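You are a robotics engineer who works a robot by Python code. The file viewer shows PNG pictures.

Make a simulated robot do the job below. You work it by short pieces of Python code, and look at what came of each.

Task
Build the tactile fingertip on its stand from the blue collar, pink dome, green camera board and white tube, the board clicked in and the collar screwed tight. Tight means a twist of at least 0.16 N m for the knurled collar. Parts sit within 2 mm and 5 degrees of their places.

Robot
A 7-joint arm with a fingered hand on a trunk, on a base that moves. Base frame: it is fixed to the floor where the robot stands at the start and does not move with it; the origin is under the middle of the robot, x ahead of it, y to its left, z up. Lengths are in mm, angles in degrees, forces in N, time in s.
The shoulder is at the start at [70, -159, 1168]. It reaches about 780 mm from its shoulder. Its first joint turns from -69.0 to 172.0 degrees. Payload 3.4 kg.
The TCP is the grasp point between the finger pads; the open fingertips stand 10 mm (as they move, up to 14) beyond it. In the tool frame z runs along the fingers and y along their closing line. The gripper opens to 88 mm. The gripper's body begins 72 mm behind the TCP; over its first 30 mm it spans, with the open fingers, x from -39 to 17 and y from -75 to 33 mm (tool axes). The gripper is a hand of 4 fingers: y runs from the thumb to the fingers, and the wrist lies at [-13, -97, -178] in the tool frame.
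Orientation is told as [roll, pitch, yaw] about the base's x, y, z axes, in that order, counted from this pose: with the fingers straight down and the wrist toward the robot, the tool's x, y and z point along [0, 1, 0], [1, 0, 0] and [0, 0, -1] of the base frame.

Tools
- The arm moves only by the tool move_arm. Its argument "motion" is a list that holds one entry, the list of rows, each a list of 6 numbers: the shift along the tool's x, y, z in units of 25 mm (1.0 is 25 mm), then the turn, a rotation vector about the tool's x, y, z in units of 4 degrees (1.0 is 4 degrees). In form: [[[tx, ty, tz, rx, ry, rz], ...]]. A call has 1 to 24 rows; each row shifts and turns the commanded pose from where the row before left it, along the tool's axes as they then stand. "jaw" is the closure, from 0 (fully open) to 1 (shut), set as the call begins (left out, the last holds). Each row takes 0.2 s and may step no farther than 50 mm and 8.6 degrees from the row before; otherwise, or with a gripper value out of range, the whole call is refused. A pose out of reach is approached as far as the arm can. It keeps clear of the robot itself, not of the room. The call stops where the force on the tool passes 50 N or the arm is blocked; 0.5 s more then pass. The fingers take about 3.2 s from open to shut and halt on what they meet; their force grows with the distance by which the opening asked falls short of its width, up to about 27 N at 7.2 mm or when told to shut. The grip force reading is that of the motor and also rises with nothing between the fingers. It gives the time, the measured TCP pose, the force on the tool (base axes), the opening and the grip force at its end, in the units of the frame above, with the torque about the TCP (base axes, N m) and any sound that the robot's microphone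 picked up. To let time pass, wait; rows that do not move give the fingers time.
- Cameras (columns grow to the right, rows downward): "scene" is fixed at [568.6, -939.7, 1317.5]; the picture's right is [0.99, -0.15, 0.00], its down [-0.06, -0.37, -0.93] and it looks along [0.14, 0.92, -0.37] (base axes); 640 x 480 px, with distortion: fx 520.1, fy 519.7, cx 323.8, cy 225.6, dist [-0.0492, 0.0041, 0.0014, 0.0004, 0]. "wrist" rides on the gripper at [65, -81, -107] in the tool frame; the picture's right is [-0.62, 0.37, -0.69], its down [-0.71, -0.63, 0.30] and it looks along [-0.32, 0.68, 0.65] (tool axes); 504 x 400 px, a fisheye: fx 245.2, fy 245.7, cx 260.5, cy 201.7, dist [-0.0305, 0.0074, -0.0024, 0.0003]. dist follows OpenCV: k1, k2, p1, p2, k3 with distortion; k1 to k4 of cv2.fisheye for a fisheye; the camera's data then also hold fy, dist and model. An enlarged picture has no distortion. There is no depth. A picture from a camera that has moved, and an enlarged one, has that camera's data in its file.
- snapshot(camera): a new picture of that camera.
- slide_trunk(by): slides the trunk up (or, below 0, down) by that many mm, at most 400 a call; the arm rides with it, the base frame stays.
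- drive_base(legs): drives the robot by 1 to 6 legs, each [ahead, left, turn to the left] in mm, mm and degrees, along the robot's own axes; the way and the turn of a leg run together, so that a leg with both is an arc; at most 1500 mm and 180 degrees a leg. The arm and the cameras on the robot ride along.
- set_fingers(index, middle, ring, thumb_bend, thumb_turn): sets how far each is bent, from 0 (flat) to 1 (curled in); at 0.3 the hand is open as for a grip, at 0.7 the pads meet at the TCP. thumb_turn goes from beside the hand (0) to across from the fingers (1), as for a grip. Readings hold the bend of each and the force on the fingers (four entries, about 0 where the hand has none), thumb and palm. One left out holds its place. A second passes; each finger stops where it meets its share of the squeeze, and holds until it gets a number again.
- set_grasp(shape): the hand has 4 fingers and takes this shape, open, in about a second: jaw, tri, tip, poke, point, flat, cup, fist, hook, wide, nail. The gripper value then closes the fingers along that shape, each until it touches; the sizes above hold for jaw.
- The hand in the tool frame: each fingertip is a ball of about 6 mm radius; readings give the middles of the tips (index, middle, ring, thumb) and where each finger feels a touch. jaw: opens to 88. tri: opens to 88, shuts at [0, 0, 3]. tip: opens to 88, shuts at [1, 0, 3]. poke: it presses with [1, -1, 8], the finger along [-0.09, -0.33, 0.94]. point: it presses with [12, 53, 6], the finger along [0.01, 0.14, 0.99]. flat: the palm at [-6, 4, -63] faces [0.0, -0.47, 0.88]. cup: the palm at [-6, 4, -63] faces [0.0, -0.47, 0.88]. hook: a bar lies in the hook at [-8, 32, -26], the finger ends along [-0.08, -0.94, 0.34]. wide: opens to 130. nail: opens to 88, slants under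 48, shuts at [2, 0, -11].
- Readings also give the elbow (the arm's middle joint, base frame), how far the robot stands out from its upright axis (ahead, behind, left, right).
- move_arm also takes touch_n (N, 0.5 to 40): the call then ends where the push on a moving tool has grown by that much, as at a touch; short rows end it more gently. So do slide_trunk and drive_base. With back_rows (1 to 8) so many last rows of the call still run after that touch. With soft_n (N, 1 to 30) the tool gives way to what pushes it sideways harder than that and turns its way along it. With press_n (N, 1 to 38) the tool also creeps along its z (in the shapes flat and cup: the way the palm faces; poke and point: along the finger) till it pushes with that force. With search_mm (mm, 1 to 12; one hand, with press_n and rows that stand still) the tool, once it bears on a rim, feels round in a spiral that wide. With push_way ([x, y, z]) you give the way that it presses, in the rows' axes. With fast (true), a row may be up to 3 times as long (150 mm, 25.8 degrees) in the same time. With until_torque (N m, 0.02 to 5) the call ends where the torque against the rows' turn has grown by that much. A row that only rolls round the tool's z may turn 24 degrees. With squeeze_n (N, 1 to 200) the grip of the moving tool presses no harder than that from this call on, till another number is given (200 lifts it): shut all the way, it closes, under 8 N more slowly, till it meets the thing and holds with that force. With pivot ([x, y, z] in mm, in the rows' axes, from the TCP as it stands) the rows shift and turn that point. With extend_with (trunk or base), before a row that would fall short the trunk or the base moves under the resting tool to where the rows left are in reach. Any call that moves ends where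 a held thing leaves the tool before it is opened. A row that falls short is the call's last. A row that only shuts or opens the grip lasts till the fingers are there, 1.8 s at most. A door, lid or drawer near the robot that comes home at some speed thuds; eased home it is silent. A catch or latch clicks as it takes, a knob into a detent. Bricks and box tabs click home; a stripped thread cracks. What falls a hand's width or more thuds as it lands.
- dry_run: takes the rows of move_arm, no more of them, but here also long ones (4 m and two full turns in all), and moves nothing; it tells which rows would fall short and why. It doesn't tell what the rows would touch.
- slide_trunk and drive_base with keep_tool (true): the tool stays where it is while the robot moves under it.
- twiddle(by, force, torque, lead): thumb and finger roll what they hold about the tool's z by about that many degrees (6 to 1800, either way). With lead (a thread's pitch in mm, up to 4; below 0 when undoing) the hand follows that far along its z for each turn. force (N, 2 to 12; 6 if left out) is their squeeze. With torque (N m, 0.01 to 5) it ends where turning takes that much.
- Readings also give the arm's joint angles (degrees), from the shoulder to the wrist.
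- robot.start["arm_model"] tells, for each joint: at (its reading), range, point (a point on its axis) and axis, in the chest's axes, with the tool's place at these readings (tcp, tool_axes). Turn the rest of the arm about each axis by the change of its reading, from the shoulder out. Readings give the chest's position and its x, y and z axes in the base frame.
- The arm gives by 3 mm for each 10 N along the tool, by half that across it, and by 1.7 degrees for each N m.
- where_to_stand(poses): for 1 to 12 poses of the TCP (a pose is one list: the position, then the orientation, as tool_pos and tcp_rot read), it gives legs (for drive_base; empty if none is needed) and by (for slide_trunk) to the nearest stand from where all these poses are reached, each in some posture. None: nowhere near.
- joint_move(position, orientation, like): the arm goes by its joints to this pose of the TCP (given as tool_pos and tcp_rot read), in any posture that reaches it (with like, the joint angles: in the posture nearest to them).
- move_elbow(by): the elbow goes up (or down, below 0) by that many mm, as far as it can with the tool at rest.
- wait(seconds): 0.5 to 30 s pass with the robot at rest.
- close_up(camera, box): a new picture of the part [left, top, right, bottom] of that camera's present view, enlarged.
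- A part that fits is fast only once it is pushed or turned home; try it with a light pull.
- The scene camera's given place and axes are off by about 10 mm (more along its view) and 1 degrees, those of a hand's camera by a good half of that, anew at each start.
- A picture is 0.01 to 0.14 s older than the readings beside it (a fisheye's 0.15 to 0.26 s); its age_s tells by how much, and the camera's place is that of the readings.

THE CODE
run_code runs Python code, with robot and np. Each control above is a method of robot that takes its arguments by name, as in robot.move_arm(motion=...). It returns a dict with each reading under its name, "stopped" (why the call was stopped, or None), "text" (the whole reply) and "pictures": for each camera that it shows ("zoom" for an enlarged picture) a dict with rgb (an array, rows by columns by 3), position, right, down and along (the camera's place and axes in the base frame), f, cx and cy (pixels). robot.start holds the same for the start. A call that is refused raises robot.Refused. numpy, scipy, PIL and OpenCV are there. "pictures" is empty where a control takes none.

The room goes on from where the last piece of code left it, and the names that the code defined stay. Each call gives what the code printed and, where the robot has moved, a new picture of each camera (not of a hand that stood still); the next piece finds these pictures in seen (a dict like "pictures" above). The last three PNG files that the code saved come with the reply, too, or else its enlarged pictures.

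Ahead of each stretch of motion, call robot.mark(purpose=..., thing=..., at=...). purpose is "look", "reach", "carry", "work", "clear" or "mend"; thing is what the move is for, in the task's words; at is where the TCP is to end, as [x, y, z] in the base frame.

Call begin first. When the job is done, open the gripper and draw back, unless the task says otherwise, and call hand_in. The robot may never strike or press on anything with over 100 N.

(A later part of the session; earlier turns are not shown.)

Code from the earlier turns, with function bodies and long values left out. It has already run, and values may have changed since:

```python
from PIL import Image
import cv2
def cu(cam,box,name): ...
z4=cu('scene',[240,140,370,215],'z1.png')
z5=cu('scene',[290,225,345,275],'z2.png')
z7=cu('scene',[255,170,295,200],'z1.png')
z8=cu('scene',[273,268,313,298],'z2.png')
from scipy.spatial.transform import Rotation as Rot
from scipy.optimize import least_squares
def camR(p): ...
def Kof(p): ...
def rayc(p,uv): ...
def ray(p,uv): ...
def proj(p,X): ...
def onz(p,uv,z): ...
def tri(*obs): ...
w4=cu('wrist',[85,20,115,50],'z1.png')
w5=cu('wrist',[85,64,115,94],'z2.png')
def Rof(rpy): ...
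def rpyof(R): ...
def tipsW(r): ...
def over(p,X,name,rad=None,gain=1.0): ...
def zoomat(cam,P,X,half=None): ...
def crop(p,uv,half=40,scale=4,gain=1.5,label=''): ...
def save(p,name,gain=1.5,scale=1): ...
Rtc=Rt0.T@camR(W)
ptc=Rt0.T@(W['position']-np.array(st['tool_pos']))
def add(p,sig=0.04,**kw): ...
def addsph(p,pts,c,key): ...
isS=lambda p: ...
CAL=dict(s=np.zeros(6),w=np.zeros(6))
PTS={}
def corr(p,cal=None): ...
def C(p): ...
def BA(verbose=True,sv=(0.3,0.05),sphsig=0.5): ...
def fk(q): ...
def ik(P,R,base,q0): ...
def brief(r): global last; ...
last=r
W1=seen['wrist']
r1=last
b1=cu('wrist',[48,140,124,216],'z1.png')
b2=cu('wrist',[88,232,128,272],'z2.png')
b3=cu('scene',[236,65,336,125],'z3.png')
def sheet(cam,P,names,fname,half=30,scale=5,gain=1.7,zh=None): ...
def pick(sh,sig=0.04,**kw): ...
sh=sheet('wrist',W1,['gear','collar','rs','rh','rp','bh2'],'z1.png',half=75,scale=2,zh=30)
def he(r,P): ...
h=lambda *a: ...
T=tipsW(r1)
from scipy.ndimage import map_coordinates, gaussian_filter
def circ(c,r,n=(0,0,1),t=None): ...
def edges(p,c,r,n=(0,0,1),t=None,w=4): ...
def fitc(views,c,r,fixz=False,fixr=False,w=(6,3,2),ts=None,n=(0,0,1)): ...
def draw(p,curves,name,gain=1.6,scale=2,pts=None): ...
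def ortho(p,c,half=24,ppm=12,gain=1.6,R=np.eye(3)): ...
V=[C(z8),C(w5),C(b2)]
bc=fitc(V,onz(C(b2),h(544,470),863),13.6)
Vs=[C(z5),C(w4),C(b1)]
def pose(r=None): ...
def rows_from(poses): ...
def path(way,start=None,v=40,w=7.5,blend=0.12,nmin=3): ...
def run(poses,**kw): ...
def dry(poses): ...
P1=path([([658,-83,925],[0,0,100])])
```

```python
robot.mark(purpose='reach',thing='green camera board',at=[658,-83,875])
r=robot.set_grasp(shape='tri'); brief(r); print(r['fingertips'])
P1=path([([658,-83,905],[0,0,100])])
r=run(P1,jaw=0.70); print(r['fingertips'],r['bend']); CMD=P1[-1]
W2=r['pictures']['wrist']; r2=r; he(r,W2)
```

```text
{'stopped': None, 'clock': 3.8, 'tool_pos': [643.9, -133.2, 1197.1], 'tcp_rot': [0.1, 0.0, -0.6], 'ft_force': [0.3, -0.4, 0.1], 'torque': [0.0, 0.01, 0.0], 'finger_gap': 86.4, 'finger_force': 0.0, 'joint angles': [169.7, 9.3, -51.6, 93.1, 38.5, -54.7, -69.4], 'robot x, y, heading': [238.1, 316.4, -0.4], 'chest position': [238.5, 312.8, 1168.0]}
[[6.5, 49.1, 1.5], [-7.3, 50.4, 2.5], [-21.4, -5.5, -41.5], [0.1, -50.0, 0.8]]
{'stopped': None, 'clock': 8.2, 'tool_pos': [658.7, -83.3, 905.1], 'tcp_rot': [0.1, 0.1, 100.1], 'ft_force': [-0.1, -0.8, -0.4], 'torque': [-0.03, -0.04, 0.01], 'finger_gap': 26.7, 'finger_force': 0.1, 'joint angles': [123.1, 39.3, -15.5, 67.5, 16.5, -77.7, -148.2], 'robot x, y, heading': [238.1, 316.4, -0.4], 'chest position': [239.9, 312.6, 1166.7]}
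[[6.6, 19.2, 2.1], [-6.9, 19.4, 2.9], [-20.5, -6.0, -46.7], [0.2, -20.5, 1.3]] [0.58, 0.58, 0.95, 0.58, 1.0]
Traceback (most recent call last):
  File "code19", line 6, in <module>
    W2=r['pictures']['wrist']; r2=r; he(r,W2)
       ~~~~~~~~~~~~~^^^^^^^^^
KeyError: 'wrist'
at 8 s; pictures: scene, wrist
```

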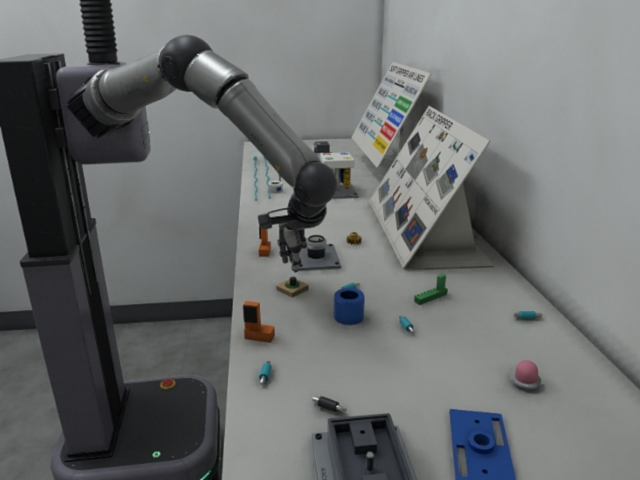

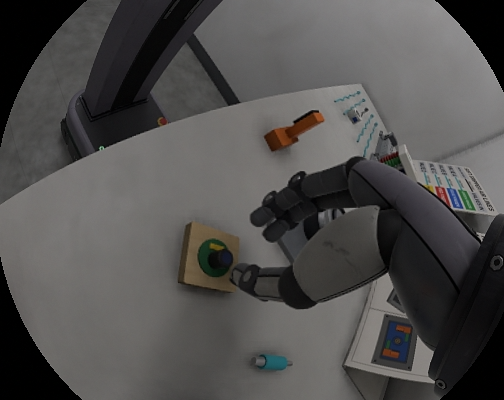

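```python
W2=seen['wrist']; r2=last; he(r2,W2)
LENS=np.array([658.32,-82.82,876.39]); BOARD=np.array([656.92,-81.17,862.3])
c1=cu('wrist',[185,195,295,305],'z1.png')
def sph(p,X,rad):
    out=[]
    for x in np.array(X).reshape(-1,3):
        d=x-p['position'];out.append(circ(x,rad,d))
    return out
draw(C(c1),[circ(LENS,4),circ(BOARD,14)]+sph(C(c1),tipsW(r2)[[0,1,3]],6),'z1.png')
c2=cu('scene',[258,245,328,297],'z2.png')
draw(C(c2),[circ(LENS,4),circ(BOARD,14)]+sph(C(c2),tipsW(r2)[[0,1,3]],6),'z2.png')
c3=cu('wrist',[330,90,380,140],'z3.png');save(c3,'z3.png')
```

```text
hand-eye [  64.44  -80.36 -108.05] [-0.07  0.11  0.04]
at 8 s; pictures: z1.png, z2.png, z3.png
```

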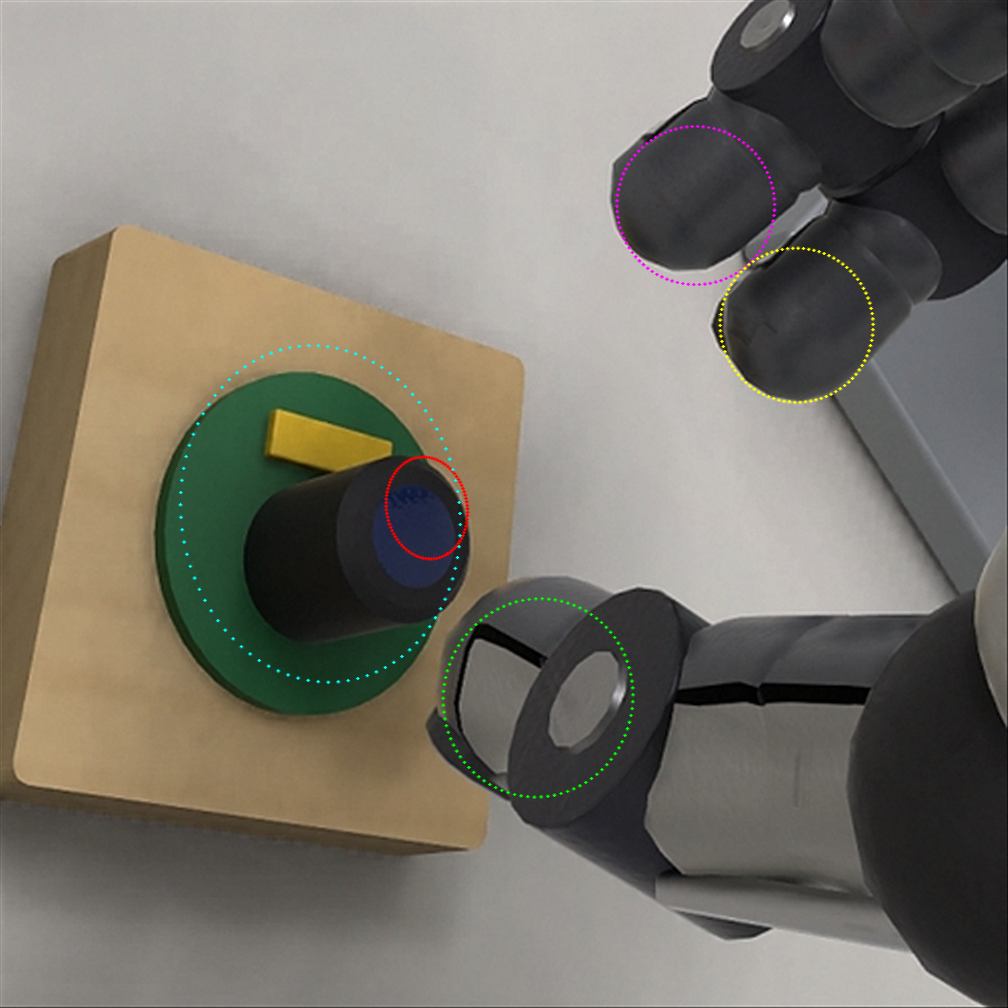

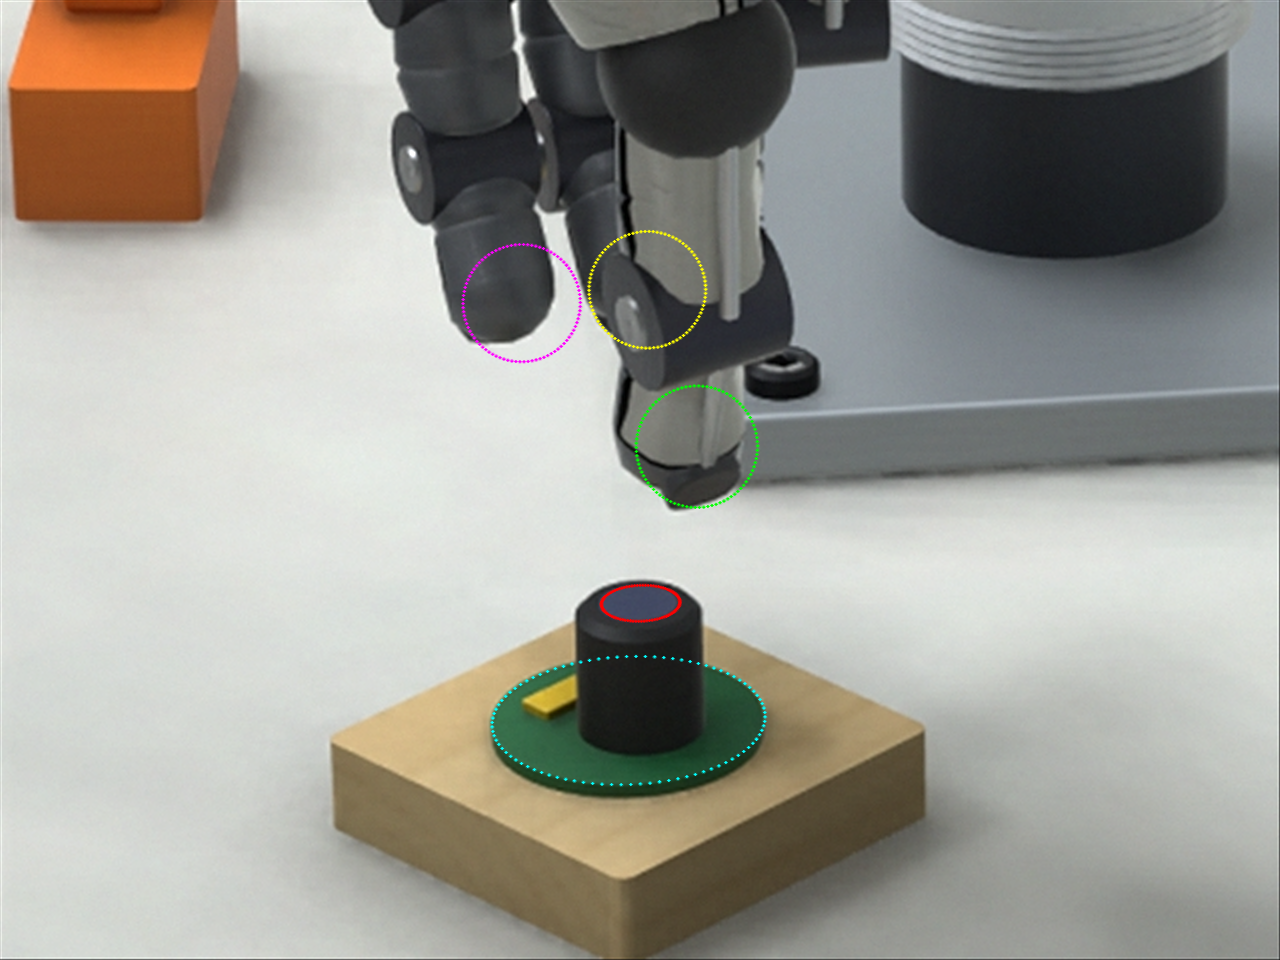

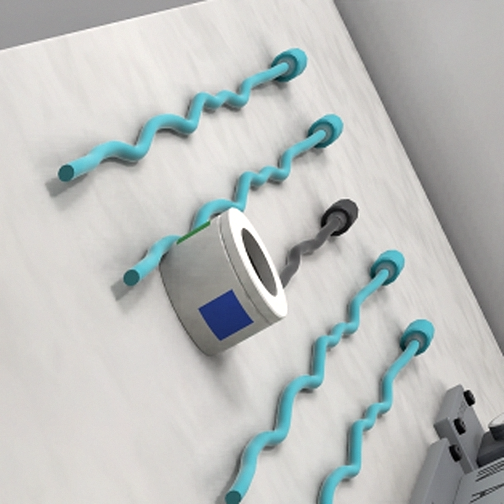

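```python
add(c1,0.08,lens=h(413,536))
add(c1,0.1,pin2a=h(767,22),pin2b=h(583,700)); add(c2,0.02,pin2a=h(409,167),pin2b=h(627,323))
add(c3,tube=(258,261),ho1=(66,172.5),ho2=(131.5,278),ho3=(233,497)); add(z7,0.015,tube=(326,211.5),ho1=(41,460),ho2=(240.5,432));add(z4,0.02,ho3=(280.5,343))
T=tipsW(r2)
addsph(c1,np.array([(614,165),(612,200),(622,232),(648,260),(680,270),(715,266)])/2,T[0],'f')
addsph(c1,np.array([(722,300),(718,345),(735,376),(765,397),(800,403),(840,392)])/2,T[1],'f')
addsph(c1,np.array([(570,578),(530,576),(495,588),(462,618),(443,655),(437,700)])/2,T[3],'t')
addsph(c2,np.array([(442,295),(452,322),(475,340),(505,342),(532,331),(550,305),(553,280)])/2,T[0],'f')
BA(sv=(0.5,0.08))
def refit_board():
    global LENS,BOARD
    V=[C(z8),C(w5),C(b2),C(c1)]
    a=fitc(V,PTS['lens'],4);b=fitc(V,a[0]+[-1.2,1.6,-14.1],14);print(a,b);LENS,BOARD=a[0],b[0]
refit_board()
p,R=pose(r2);print('lens in tool',R.T@(LENS-p))
draw(C(c1),[circ(LENS,4),circ(BOARD,14)]+sph(C(c1),tipsW(r2)[[0,1,3]],6),'z1.png',scale=1.5)
draw(C(c2),[circ(LENS,4),circ(BOARD,14)]+sph(C(c2),tipsW(r2)[[0,1,3]],6),'z2.png',scale=1.5)
```

```text
cost 36.460260777798474 scene [-3.82 -3.7  -9.35  0.03  1.33  0.36] [1.08 0.67 0.81 0.04 0.07 0.07] 
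wrist [-4.96  1.82  4.43  0.24  0.55  0.13] [0.31 0.34 0.54 0.09 0.09 0.08] {'f': np.float64(5.726421106592021), 't': np.float64(6.8164296111045894)}
  view [ 327.7 -380.1 1305.2] [ 0.39  0.14 -0.03 -0.03 -0.07 -0.02]
  view [ 564.5  -68.4 1304.4] [-0.09 -0.05  0.4  -0.02  0.    0.08]
  view [ 609.5 -173.5 1013.4] [ 0.66  0.14  0.22 -0.02 -0.02 -0.04]
  bh1 [ 845.28 -476.03  855.46] [0.86 0.66 0.9 ] [0.06 0.22]
  bh2 [ 819.31 -551.76  855.47] [0.89 0.57 0.9 ] [0.09 0.2  0.03]
  bh3 [ 832.34 -513.92  863.82] [0.89 0.66 0.95] [0.05 0.14]
  collar [ 742.39 -196.91  893.37] [0.39 0.61 0.57] [0.16 0.97 0.67]
  gear [824.47 114.74 872.83] [0.57 1.18 0.75] [0.19 0.37 0.15]
  ho1 [619.51 429.71 858.16] [ 0.88 10.41  3.32] [0.18 0.15]
  ho2 [658.13 439.94 858.13] [ 1.15 11.    3.47] [0.33 0.29]
  ho3 [733.6  427.53 857.32] [1.54 7.95 2.6 ] [0.32 0.37]
  lens [660.4  -84.66 875.63] [0.3  0.65 0.57] [0.13 0.18 0.22 0.21]
  pin2a [640.07 -61.49 915.6 ] [0.42 1.93 1.16] [0.28 0.37]
  pin2b [ 656.45 -113.04  921.05] [0.38 0.8  0.66] [0.16 0.26]
  rh [ 687.94 -505.62  892.8 ] [0.67 0.55 0.74] [0.15 0.48 0.18]
  ring [725.04  43.95 897.82] [0.45 0.95 0.64] [1.16 1.24 1.49]
  rp [ 685.9  -545.55  899.91] [0.71 0.56 0.77] [0.25 0.68 0.03]
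  rs [ 643.73 -469.    860.64] [0.6  0.55 0.73] [0.07 0.2  0.22]
  sFL [690.95  92.31 860.97] [0.43 1.04 0.61] [0.45 0.66 0.9 ]
  sFR [764.74  88.77 861.  ] [0.47 1.06 0.62] [0.57 0.39]
  sNL [686.3   -1.4  860.91] [0.36 0.85 0.6 ] [0.55 0.83 0.71]
  sNR [760.04  -5.03 860.98] [0.41 0.86 0.61] [0.2  0.19 0.2 ]
  tube [682.36 522.88 875.99] [1.28 9.66 2.75] [0.39 0.32]
(array([660.38, -84.64, 875.7 ]), 4.02, 0.056) (array([659.11, -83.06, 861.56]), 14.09, 0.059)
lens in tool [-1.47 -1.56 29.4 ]
at 8 s; pictures: z1.png, z2.png
```

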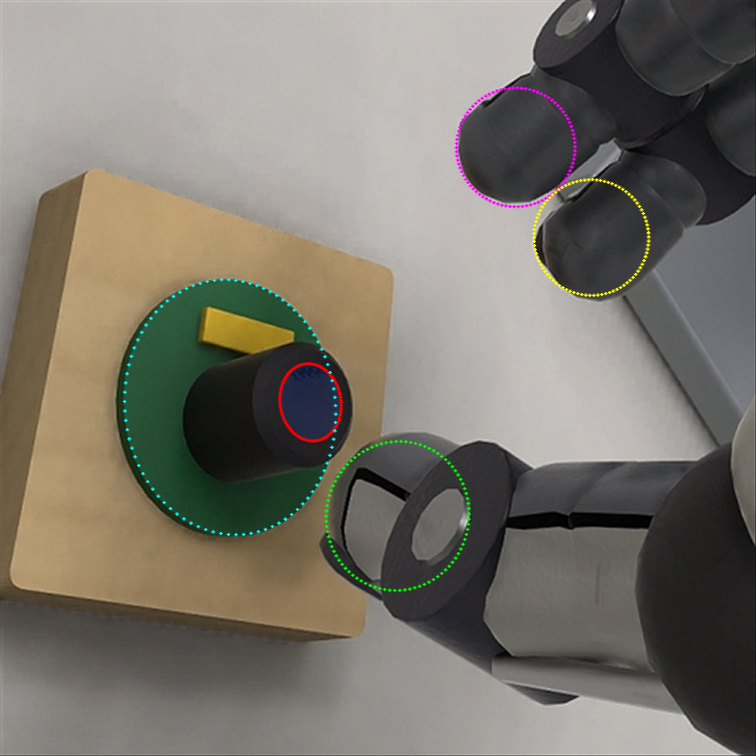

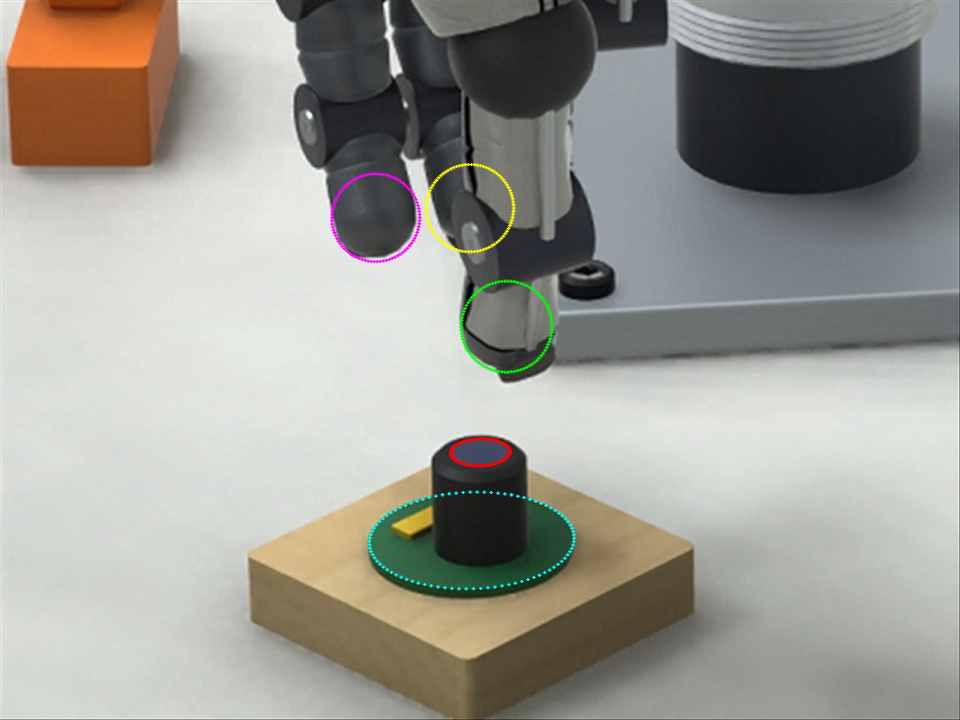

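```python
def rel(steps,**kw):
    """steps: list of [dx,dy,dz,(rx,ry,rz)] in tool axes, mm / degrees"""
    rows=[[float(v) for v in np.r_[np.array(s[:3])/25,np.array(s[3:] if len(s)>3 else [0,0,0])/4]] for s in steps]
    r=robot.move_arm(motion=[rows],**kw); brief(r); return r
def extra(r):
    known=('clock','tool_pos','tcp_rot','ft_force','torque:','finger_gap','finger_force','shape','joint angles','elbow','trunk travel','robot x','stands out','chest')
    print('\n'.join(l for l in r['text'].split('\n') if not l.startswith(known)))
robot.mark(purpose='reach',thing='green camera board',at=[660.5,-85.5,873])
r=rel([[-0.6,-1.0,5],[-0.7,-1.1,10],[-0.2,-0.3,9],[0,0,5.5],[0,0,2.5]])
r=rel([[0,0,0]],jaw=1,squeeze_n=16); extra(r)
```

```text
{'stopped': None, 'clock': 9.6, 'tool_pos': [659.8, -86.4, 873.5], 'tcp_rot': [0.1, 0.1, 100.1], 'ft_force': [-0.5, 0.4, -0.2], 'torque': [0.01, 0.01, 0.0], 'finger_gap': 26.7, 'finger_force': 0.0, 'joint angles': [116.0, 40.7, -11.9, 63.2, 17.1, -76.6, -149.5], 'robot x, y, heading': [238.1, 316.4, -0.4], 'chest position': [240.0, 312.5, 1166.7]}
{'stopped': None, 'clock': 11.5, 'tool_pos': [659.8, -85.4, 873.4], 'tcp_rot': [0.1, 0.1, 100.1], 'ft_force': [1.2, 0.8, 0.4], 'torque': [0.05, -0.01, -0.01], 'finger_gap': 4.1, 'finger_force': 13.9, 'joint angles': [116.1, 40.7, -11.8, 63.2, 17.2, -76.6, -149.4], 'robot x, y, heading': [238.1, 316.4, -0.4], 'chest position': [240.2, 312.8, 1166.7]}
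mean force: [0.34, 0.11, 0.4]
bend: [0.68, 0.7, 0.99, 0.66, 1.0]
finger forces: [9.4, 11.4, 0.0, 0.0, 14.2, 0.0]
fingertips: [[9.0, 6.9, 4.1], [-6.0, 5.9, 2.7], [-21.1, -6.5, -50.9], [0.4, -10.1, 2.5]]
touch: [[5.8, 4.3, 3.8], [-2.5, 3.3, 6.7], -, [1.0, -6.3, 2.3]]
joints allow a turn about the tool's z of: [100.0, -70.0]
at 12 s; pictures: scene, wrist
```

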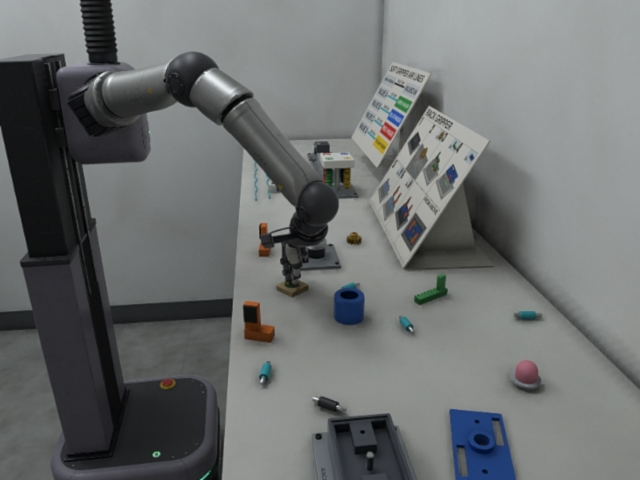

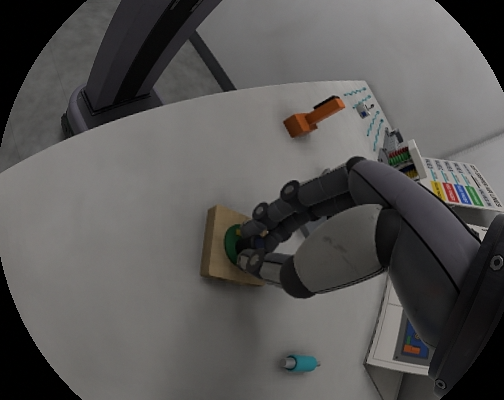

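```python
W3=seen['wrist']; r3=last; he(r3,W3)
d1=cu('wrist',[212,205,292,285],'z1.png')
draw(C(d1),[circ(LENS,4),circ(BOARD,14)],'z1.png',gain=2.2)
d2=cu('scene',[266,258,320,298],'z2.png')
draw(C(d2),[circ(LENS,4),circ(BOARD,14)],'z2.png')
```

```text
hand-eye [  63.93  -81.47 -107.75] [-0.04  0.09  0.23]
at 12 s; pictures: z1.png, z2.png
```

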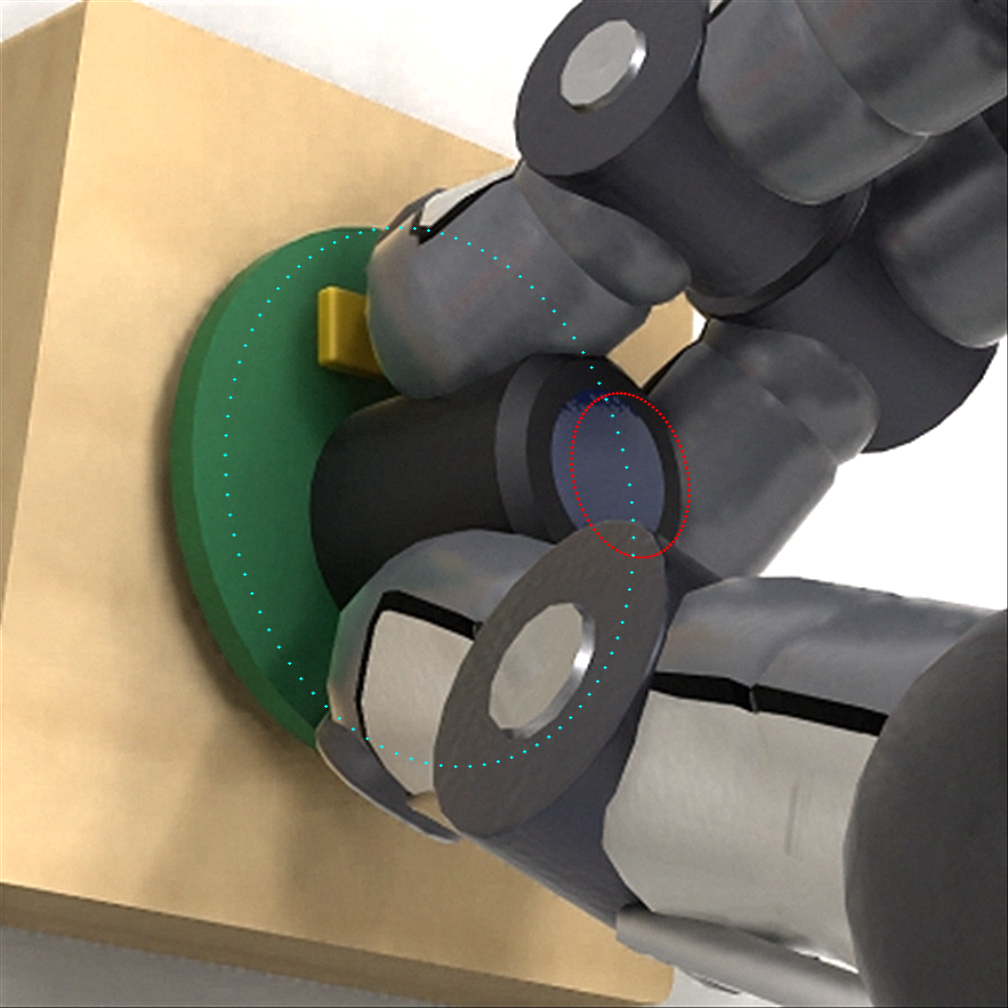

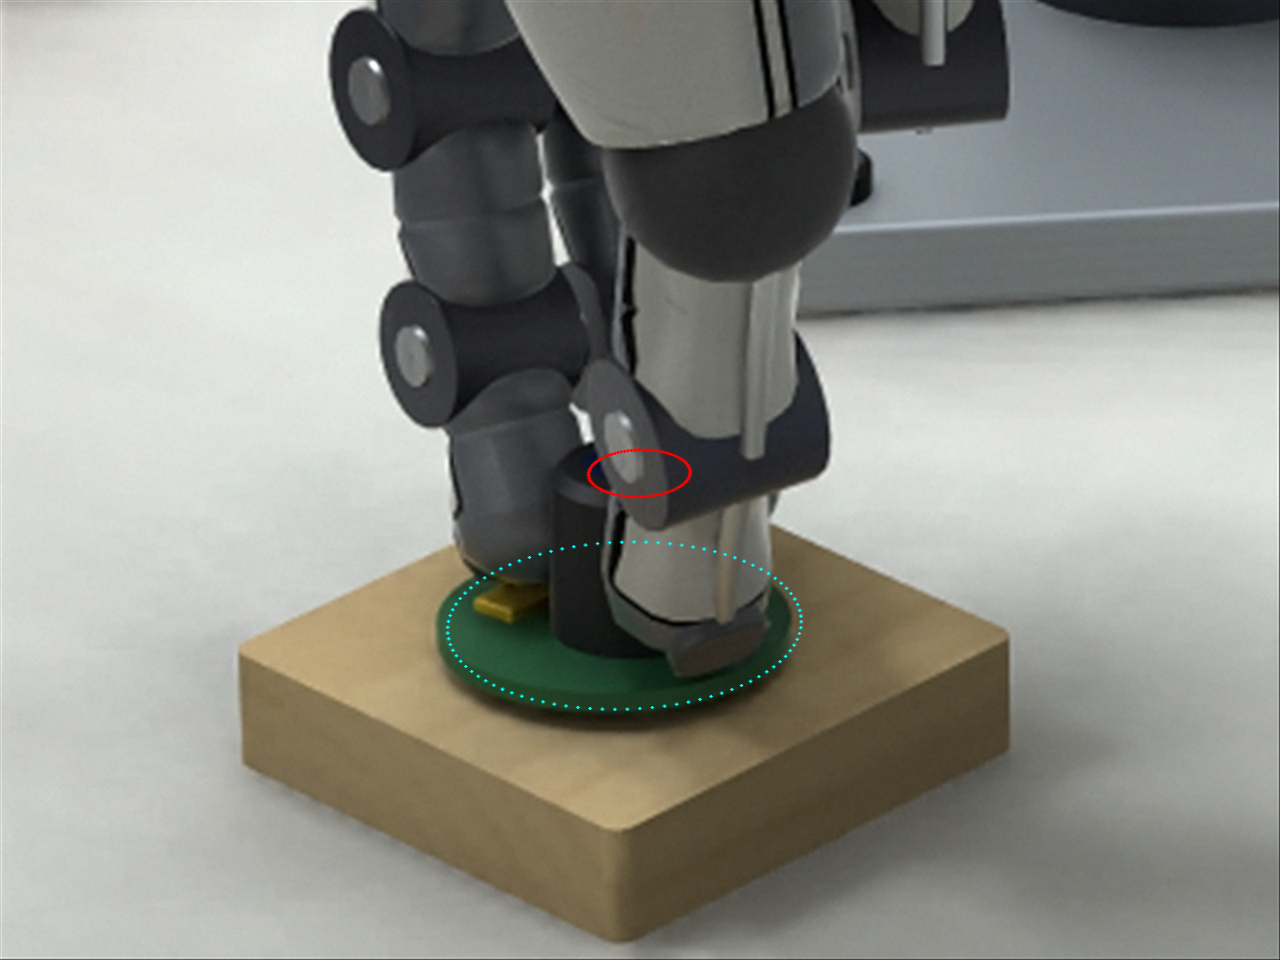

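```python
add(d1,0.1,pin3a=h(600,63),pin3b=h(538,668)); add(d2,0.02,pin3a=h(412,356),pin3b=h(619,446))
p,R=pose()
P2=path([(p+[0,0,22],[0.1,0.1,100.1])],v=12,nmin=4)
P2b=path([(p+[0,0,55],[0,0,97]),([690,-20,950],[0,0,35]),([723.1,42.6,940],[0,0,-28]),([723.1,42.6,922],[0,0,-30])],start=P2[-1],v=25,w=8)
PP=P2+P2b[1:]
rows=rows_from(PP);print(len(rows),np.abs(np.array(rows)).max(0))
PP=path([(p+[0,0,50],[0.1,0.1,100.1]),([690,-20,950],[0,0,35]),([723.1,42.6,940],[0,0,-28]),([723.1,42.6,922],[0,0,-30])],v=25,w=8)
t=robot.dry_run(motion=[rows_from(PP)[:24]])['text'];print(len(PP),t)
if 'every row is in reach' in t:
    robot.mark(purpose='carry',thing='green camera board',at=[723,42.6,907])
    r=run(PP); extra(r)
```

```text
26 [0.33 0.37 0.65 0.01 0.01 1.97]
23 every row is in reach
fingertips at the last pose, as now bent (base frame): [[733.0, 47.0, 919.0], [725.0, 35.0, 920.0], [707.0, 28.0, 974.0], [714.0, 48.0, 921.0]]
{'stopped': None, 'clock': 16.6, 'tool_pos': [722.2, 43.3, 924.0], 'tcp_rot': [0.5, 0.0, -29.8], 'ft_force': [-0.3, 0.0, 0.0], 'torque': [-0.01, -0.02, 0.03], 'finger_gap': 3.9, 'finger_force': 15.7, 'joint angles': [138.1, 49.7, 15.9, 119.5, 54.0, 49.2, -71.9], 'robot x, y, heading': [238.1, 316.4, -0.4], 'chest position': [240.0, 313.4, 1169.4]}
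bend: [0.68, 0.7, 1.0, 0.66, 1.0]
finger forces: [10.5, 9.5, 0.1, 0.0, 13.9, 0.1]
fingertips: [[5.8, 7.1, 3.9], [-9.3, 5.7, 2.8], [-21.2, -3.9, -54.7], [-1.2, -10.7, 2.6]]
touch: [[3.7, 4.8, 4.5], [-5.5, 3.1, 3.5], -, [-0.9, -5.9, 2.0]]
joints allow a turn about the tool's z of: [330.0, -220.0]
at 17 s; pictures: scene, wrist
```

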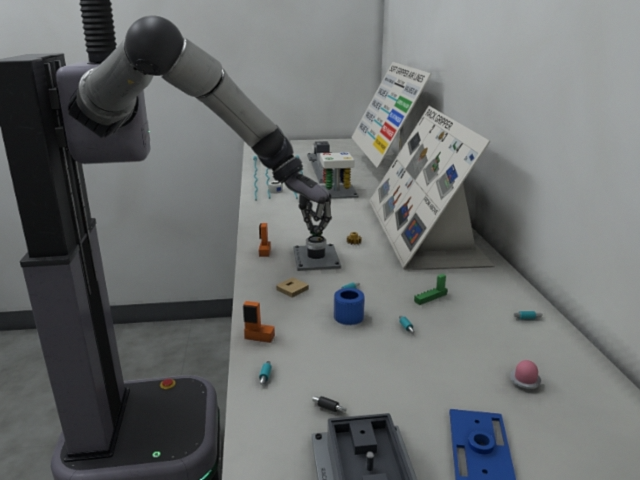

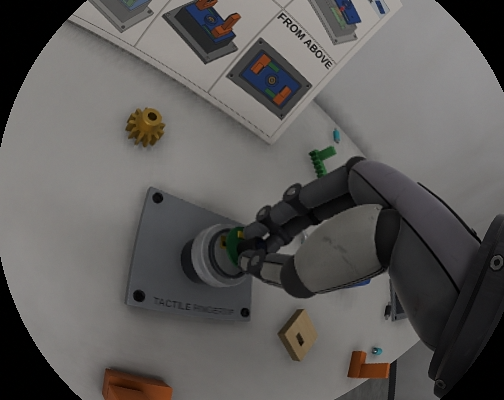

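```python
W4=seen['wrist']; r4=last; he(r4,W4)
e1=cu('wrist',[192,205,282,295],'z1.png');save(e1,'z1.png',2.0,2)
e2=cu('scene',[291,215,341,253],'z2.png');save(e2,'z2.png',1.7,2)
e3=cu('wrist',[115,100,265,330],'z3.png');save(e3,'z3.png',1.7,2)
```

```text
hand-eye [  65.86  -81.21 -106.43] [-0.12 -0.07  0.11]
at 17 s; pictures: z1.png, z2.png, z3.png
```

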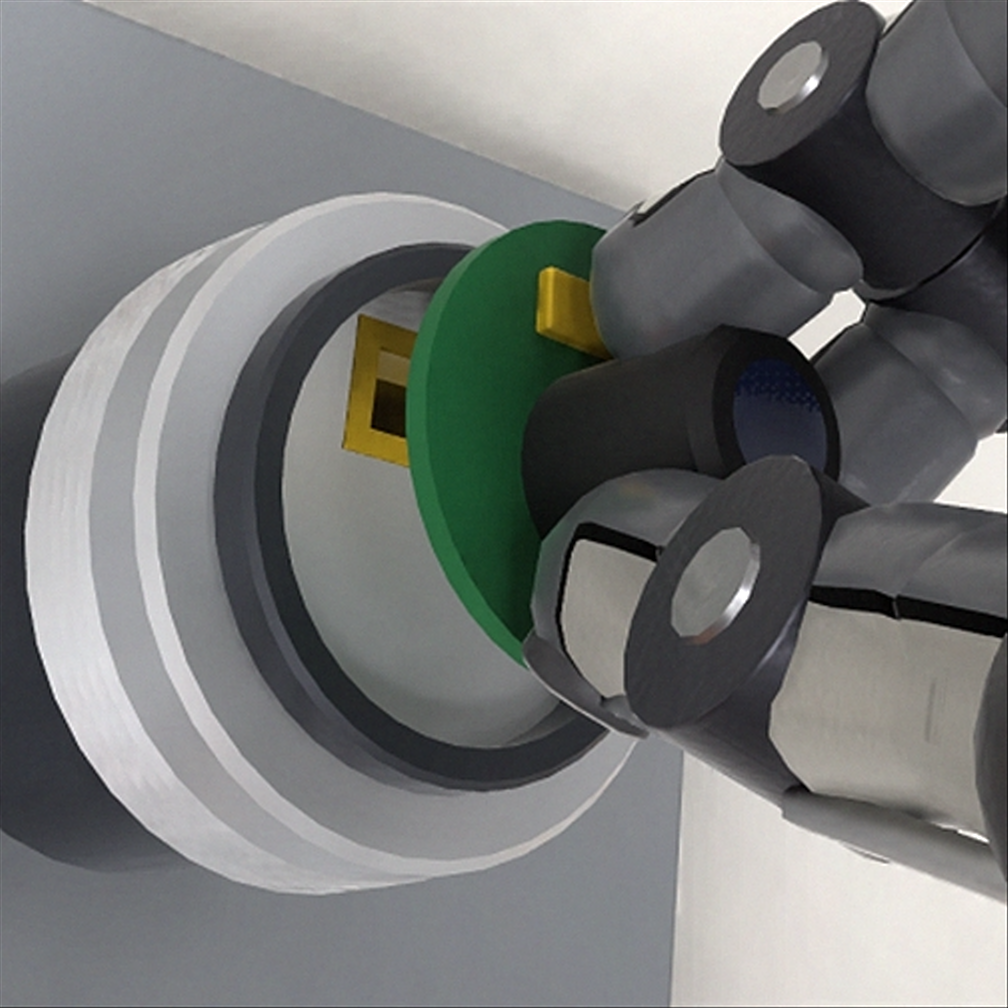

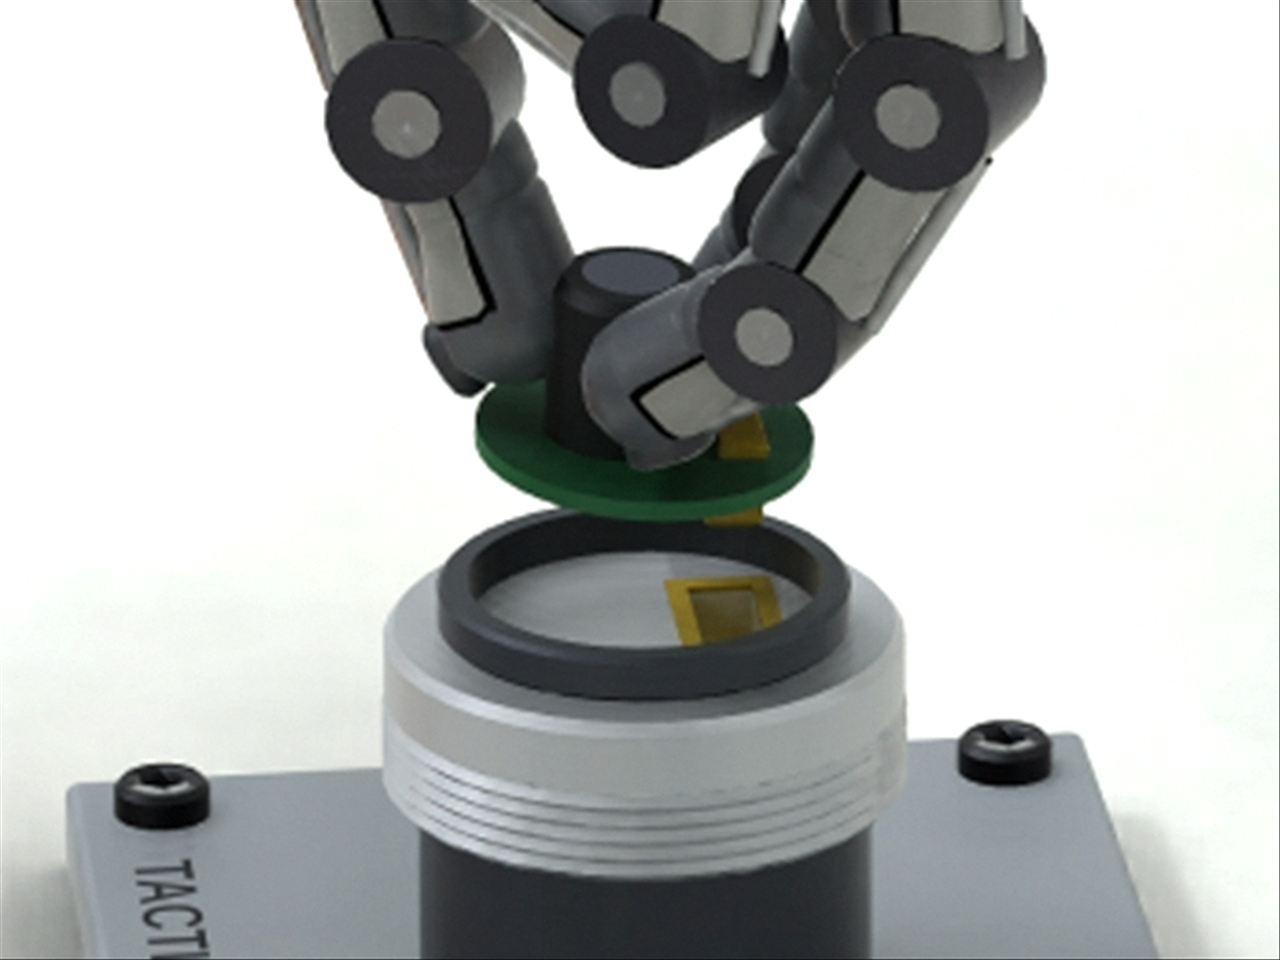

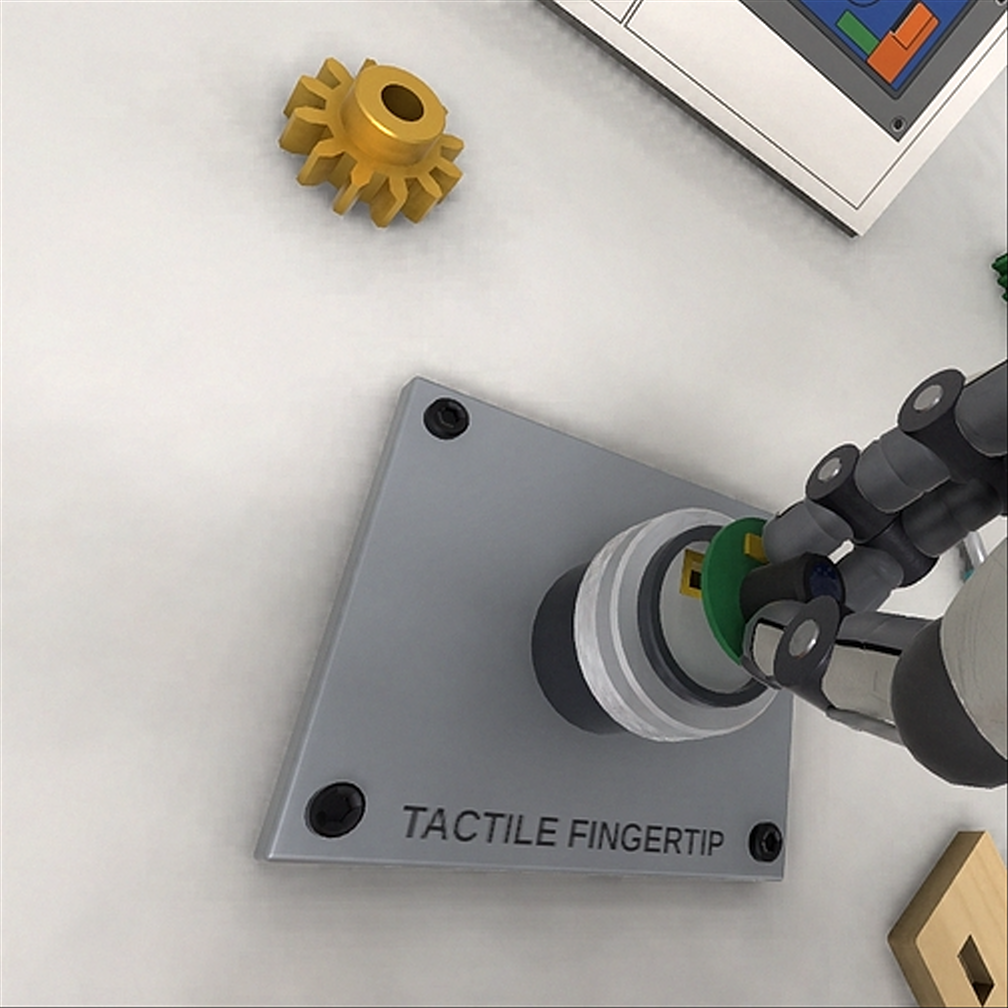

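```python
add(e3,0.08,gear=h(402,102),sFR=h(449,415.5),sFL=h(341,808),sNL=h(769.5,842))
BA(False,sv=(0.5,0.08)); print(CAL['s'],CAL['w'],CAL['v'][tuple(e3['position'])])
refit_board()
RING=PTS['ring'].copy()
Vs=[C(z5),C(w4),C(b1),C(e1)]
o=fitc(Vs,RING,14.5,ts=[np.arange(200,340,4),np.arange(160,290,4),np.arange(140,280,4),np.arange(40,200,2)]);print('ring',o);RING=o[0]
print('screw mean',np.mean([PTS[k] for k in ('sNL','sNR','sFL','sFR')],0))
# model of the board from its rest pose
def modelpts(parts,P,R): return [P+x@R.T for x in parts]
def seg(a,b,n=10): return np.linspace(np.array(a,float),np.array(b,float),n)
def snap(p,X,w):
    u=proj(p,X);tg=np.gradient(u,axis=0);tg/=np.linalg.norm(tg,axis=1)[:,None];nn=np.c_[tg[:,1],-tg[:,0]]
    s=np.arange(-w,w+.01,0.2);P=u[:,None]+s[None,:,None]*nn[:,None]
    im=np.sqrt(gaussian_filter(p['rgb'].astype(float),(0.7,0.7,0))+4)
    v=np.stack([map_coordinates(im[...,k],[P[...,1],P[...,0]],order=3,mode='nearest') for k in range(3)],-1)
    g=np.linalg.norm(np.gradient(v,axis=1),axis=2);i=g.argmax(1)
    return P[np.arange(len(u)),i],nn,(i>0)&(i<len(s)-1)
def dist2curve(p,X,uv):
    u=proj(p,X);out=[]
    for q in uv:
        i=min(np.linalg.norm((u[:-1]+u[1:])/2-q,axis=1).argmin(),len(u)-2);t=u[i+1]-u[i];t/=np.linalg.norm(t);d=q-u[i];out.append(t[0]*d[1]-t[1]*d[0])
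    return np.array(out)
TT=np.arange(0,361,2.)
def bmodel(th=1.4,mh=0.8):
    return dict(top=circ([0,0,0],14.05,t=TT),bot=circ([0,0,-th],14.05,t=TT),glass=circ([-2.03,0,14.12],4.02,t=TT),lb=circ([-2.03,0,0],6.35,t=TT),
      mL=seg([5,6,mh],[9,6,mh]),mR=seg([5,-6,mh],[9,-6,mh]),mI=seg([5,-6,mh],[5,6,mh]),mO=seg([9,-6,mh],[9,6,mh]),
      mL0=seg([5,6,0],[9,6,0]),mR0=seg([5,-6,0],[9,-6,0]),mI0=seg([5,-6,0],[5,6,0]))
Rb0=Rot.from_euler('z',126.9,degrees=True).as_matrix()
m=bmodel()
i1=draw(C(c1),[BOARD+x[::3]@Rb0.T for x in m.values()],None,gain=2,scale=4)[700:1460,280:1000]
i2=draw(C(z8),[BOARD+x[::3]@Rb0.T for x in m.values()],None,gain=2,scale=3)[300:1060,560:1300]
Image.fromarray(np.hstack([i1,i2])).save('z1.png')
man=[(e1,'top',[(590,224),(555,220),(520,227),(480,252),(452,290),(435,340),(429,400),(434,460),(452,522),(482,582),(515,630)]),
     (e1,'bot',[(447,272),(420,320),(406,400),(411,470),(428,530),(460,595),(500,648)]),
     (e1,'glass',[(735,400),(745,372),(770,360),(800,375),(820,410),(828,450),(745,448)]),
     (e1,'lb',[(533,405),(522,450),(526,500)]),
     (e1,'mL0',[(539,275),(536,328)]),(e1,'mO',[(556,269),(586,280)]),(e1,'mI0',[(541,335),(600,358)]),
     (e2,'top',[(492,390),(478,412),(476,428),(492,456),(530,481),(590,500),(660,507),(730,501),(785,479),(811,448),(812,428),(800,407)]),
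     (e2,'bot',[(492,469),(530,494),(590,513),(660,520),(785,492)]),
     (e2,'glass',[(581,268),(600,251),(630,247),(660,253),(678,270),(655,289),(610,289)]),
     (e2,'mR0',[(722,458),(766,457)]),(e2,'mO',[(761,418),(768,445)])]
def fitpose(man,model,P0,Rr0,sig=None,fixyaw=False):
    Cs={id(p):C(p) for p,_,_ in man}
    def f(x):
        R=Rot.from_rotvec(np.radians(x[3:6])).as_matrix()@Rr0
        return np.r_[np.concatenate([dist2curve(Cs[id(p)],x[:3]+model[k]@R.T,np.array(uv,float)/2) for p,k,uv in man]),x[5]*(10 if fixyaw else 1e-4)]
    s=least_squares(f,np.r_[P0,0,0,0],loss='soft_l1',f_scale=0.7,diff_step=None)
    sd=np.sqrt(np.diag(np.linalg.inv(s.jac.T@s.jac)))*s.fun.std()
    print('pose',s.x,'sd',sd,'rms',s.fun.std().round(2)); return s.x[:3],Rot.from_rotvec(np.radians(s.x[3:])).as_matrix()@Rr0
RS=Rot.from_euler('z',-2.85,degrees=True).as_matrix()
Pb,Rb=fitpose(man,m,RING+[0,0,14],RS); print('rel',Pb-RING)
cv=[Pb+x[::3]@Rb.T for x in m.values()]+[circ(RING,14.5),circ(RING-[0,0,3.1],14.5)]
draw(C(e1),cv,'z2.png',2);draw(C(e2),cv,'z3.png')
```

```text
[-2.9  -3.69 -9.72  0.02  1.26  0.38] [-4.83  1.89  4.48  0.28  0.52  0.11] [ 1.28  0.03  0.31 -0.01 -0.08  0.02]
(array([660.09, -84.55, 875.52]), 4.02, 0.058) (array([658.81, -82.98, 861.4 ]), 14.1, 0.057)
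ring (array([724.79,  43.9 , 898.04]), 14.59, 0.064)
screw mean [725.05  43.77 860.82]
pose [725.66  45.26 911.34   7.35   2.15  -2.58] sd [0.15 0.24 0.12 1.16 0.79 1.93] rms 1.67
rel [ 0.87  1.36 13.3 ]
at 17 s; pictures: z1.png, z2.png, z3.png
```

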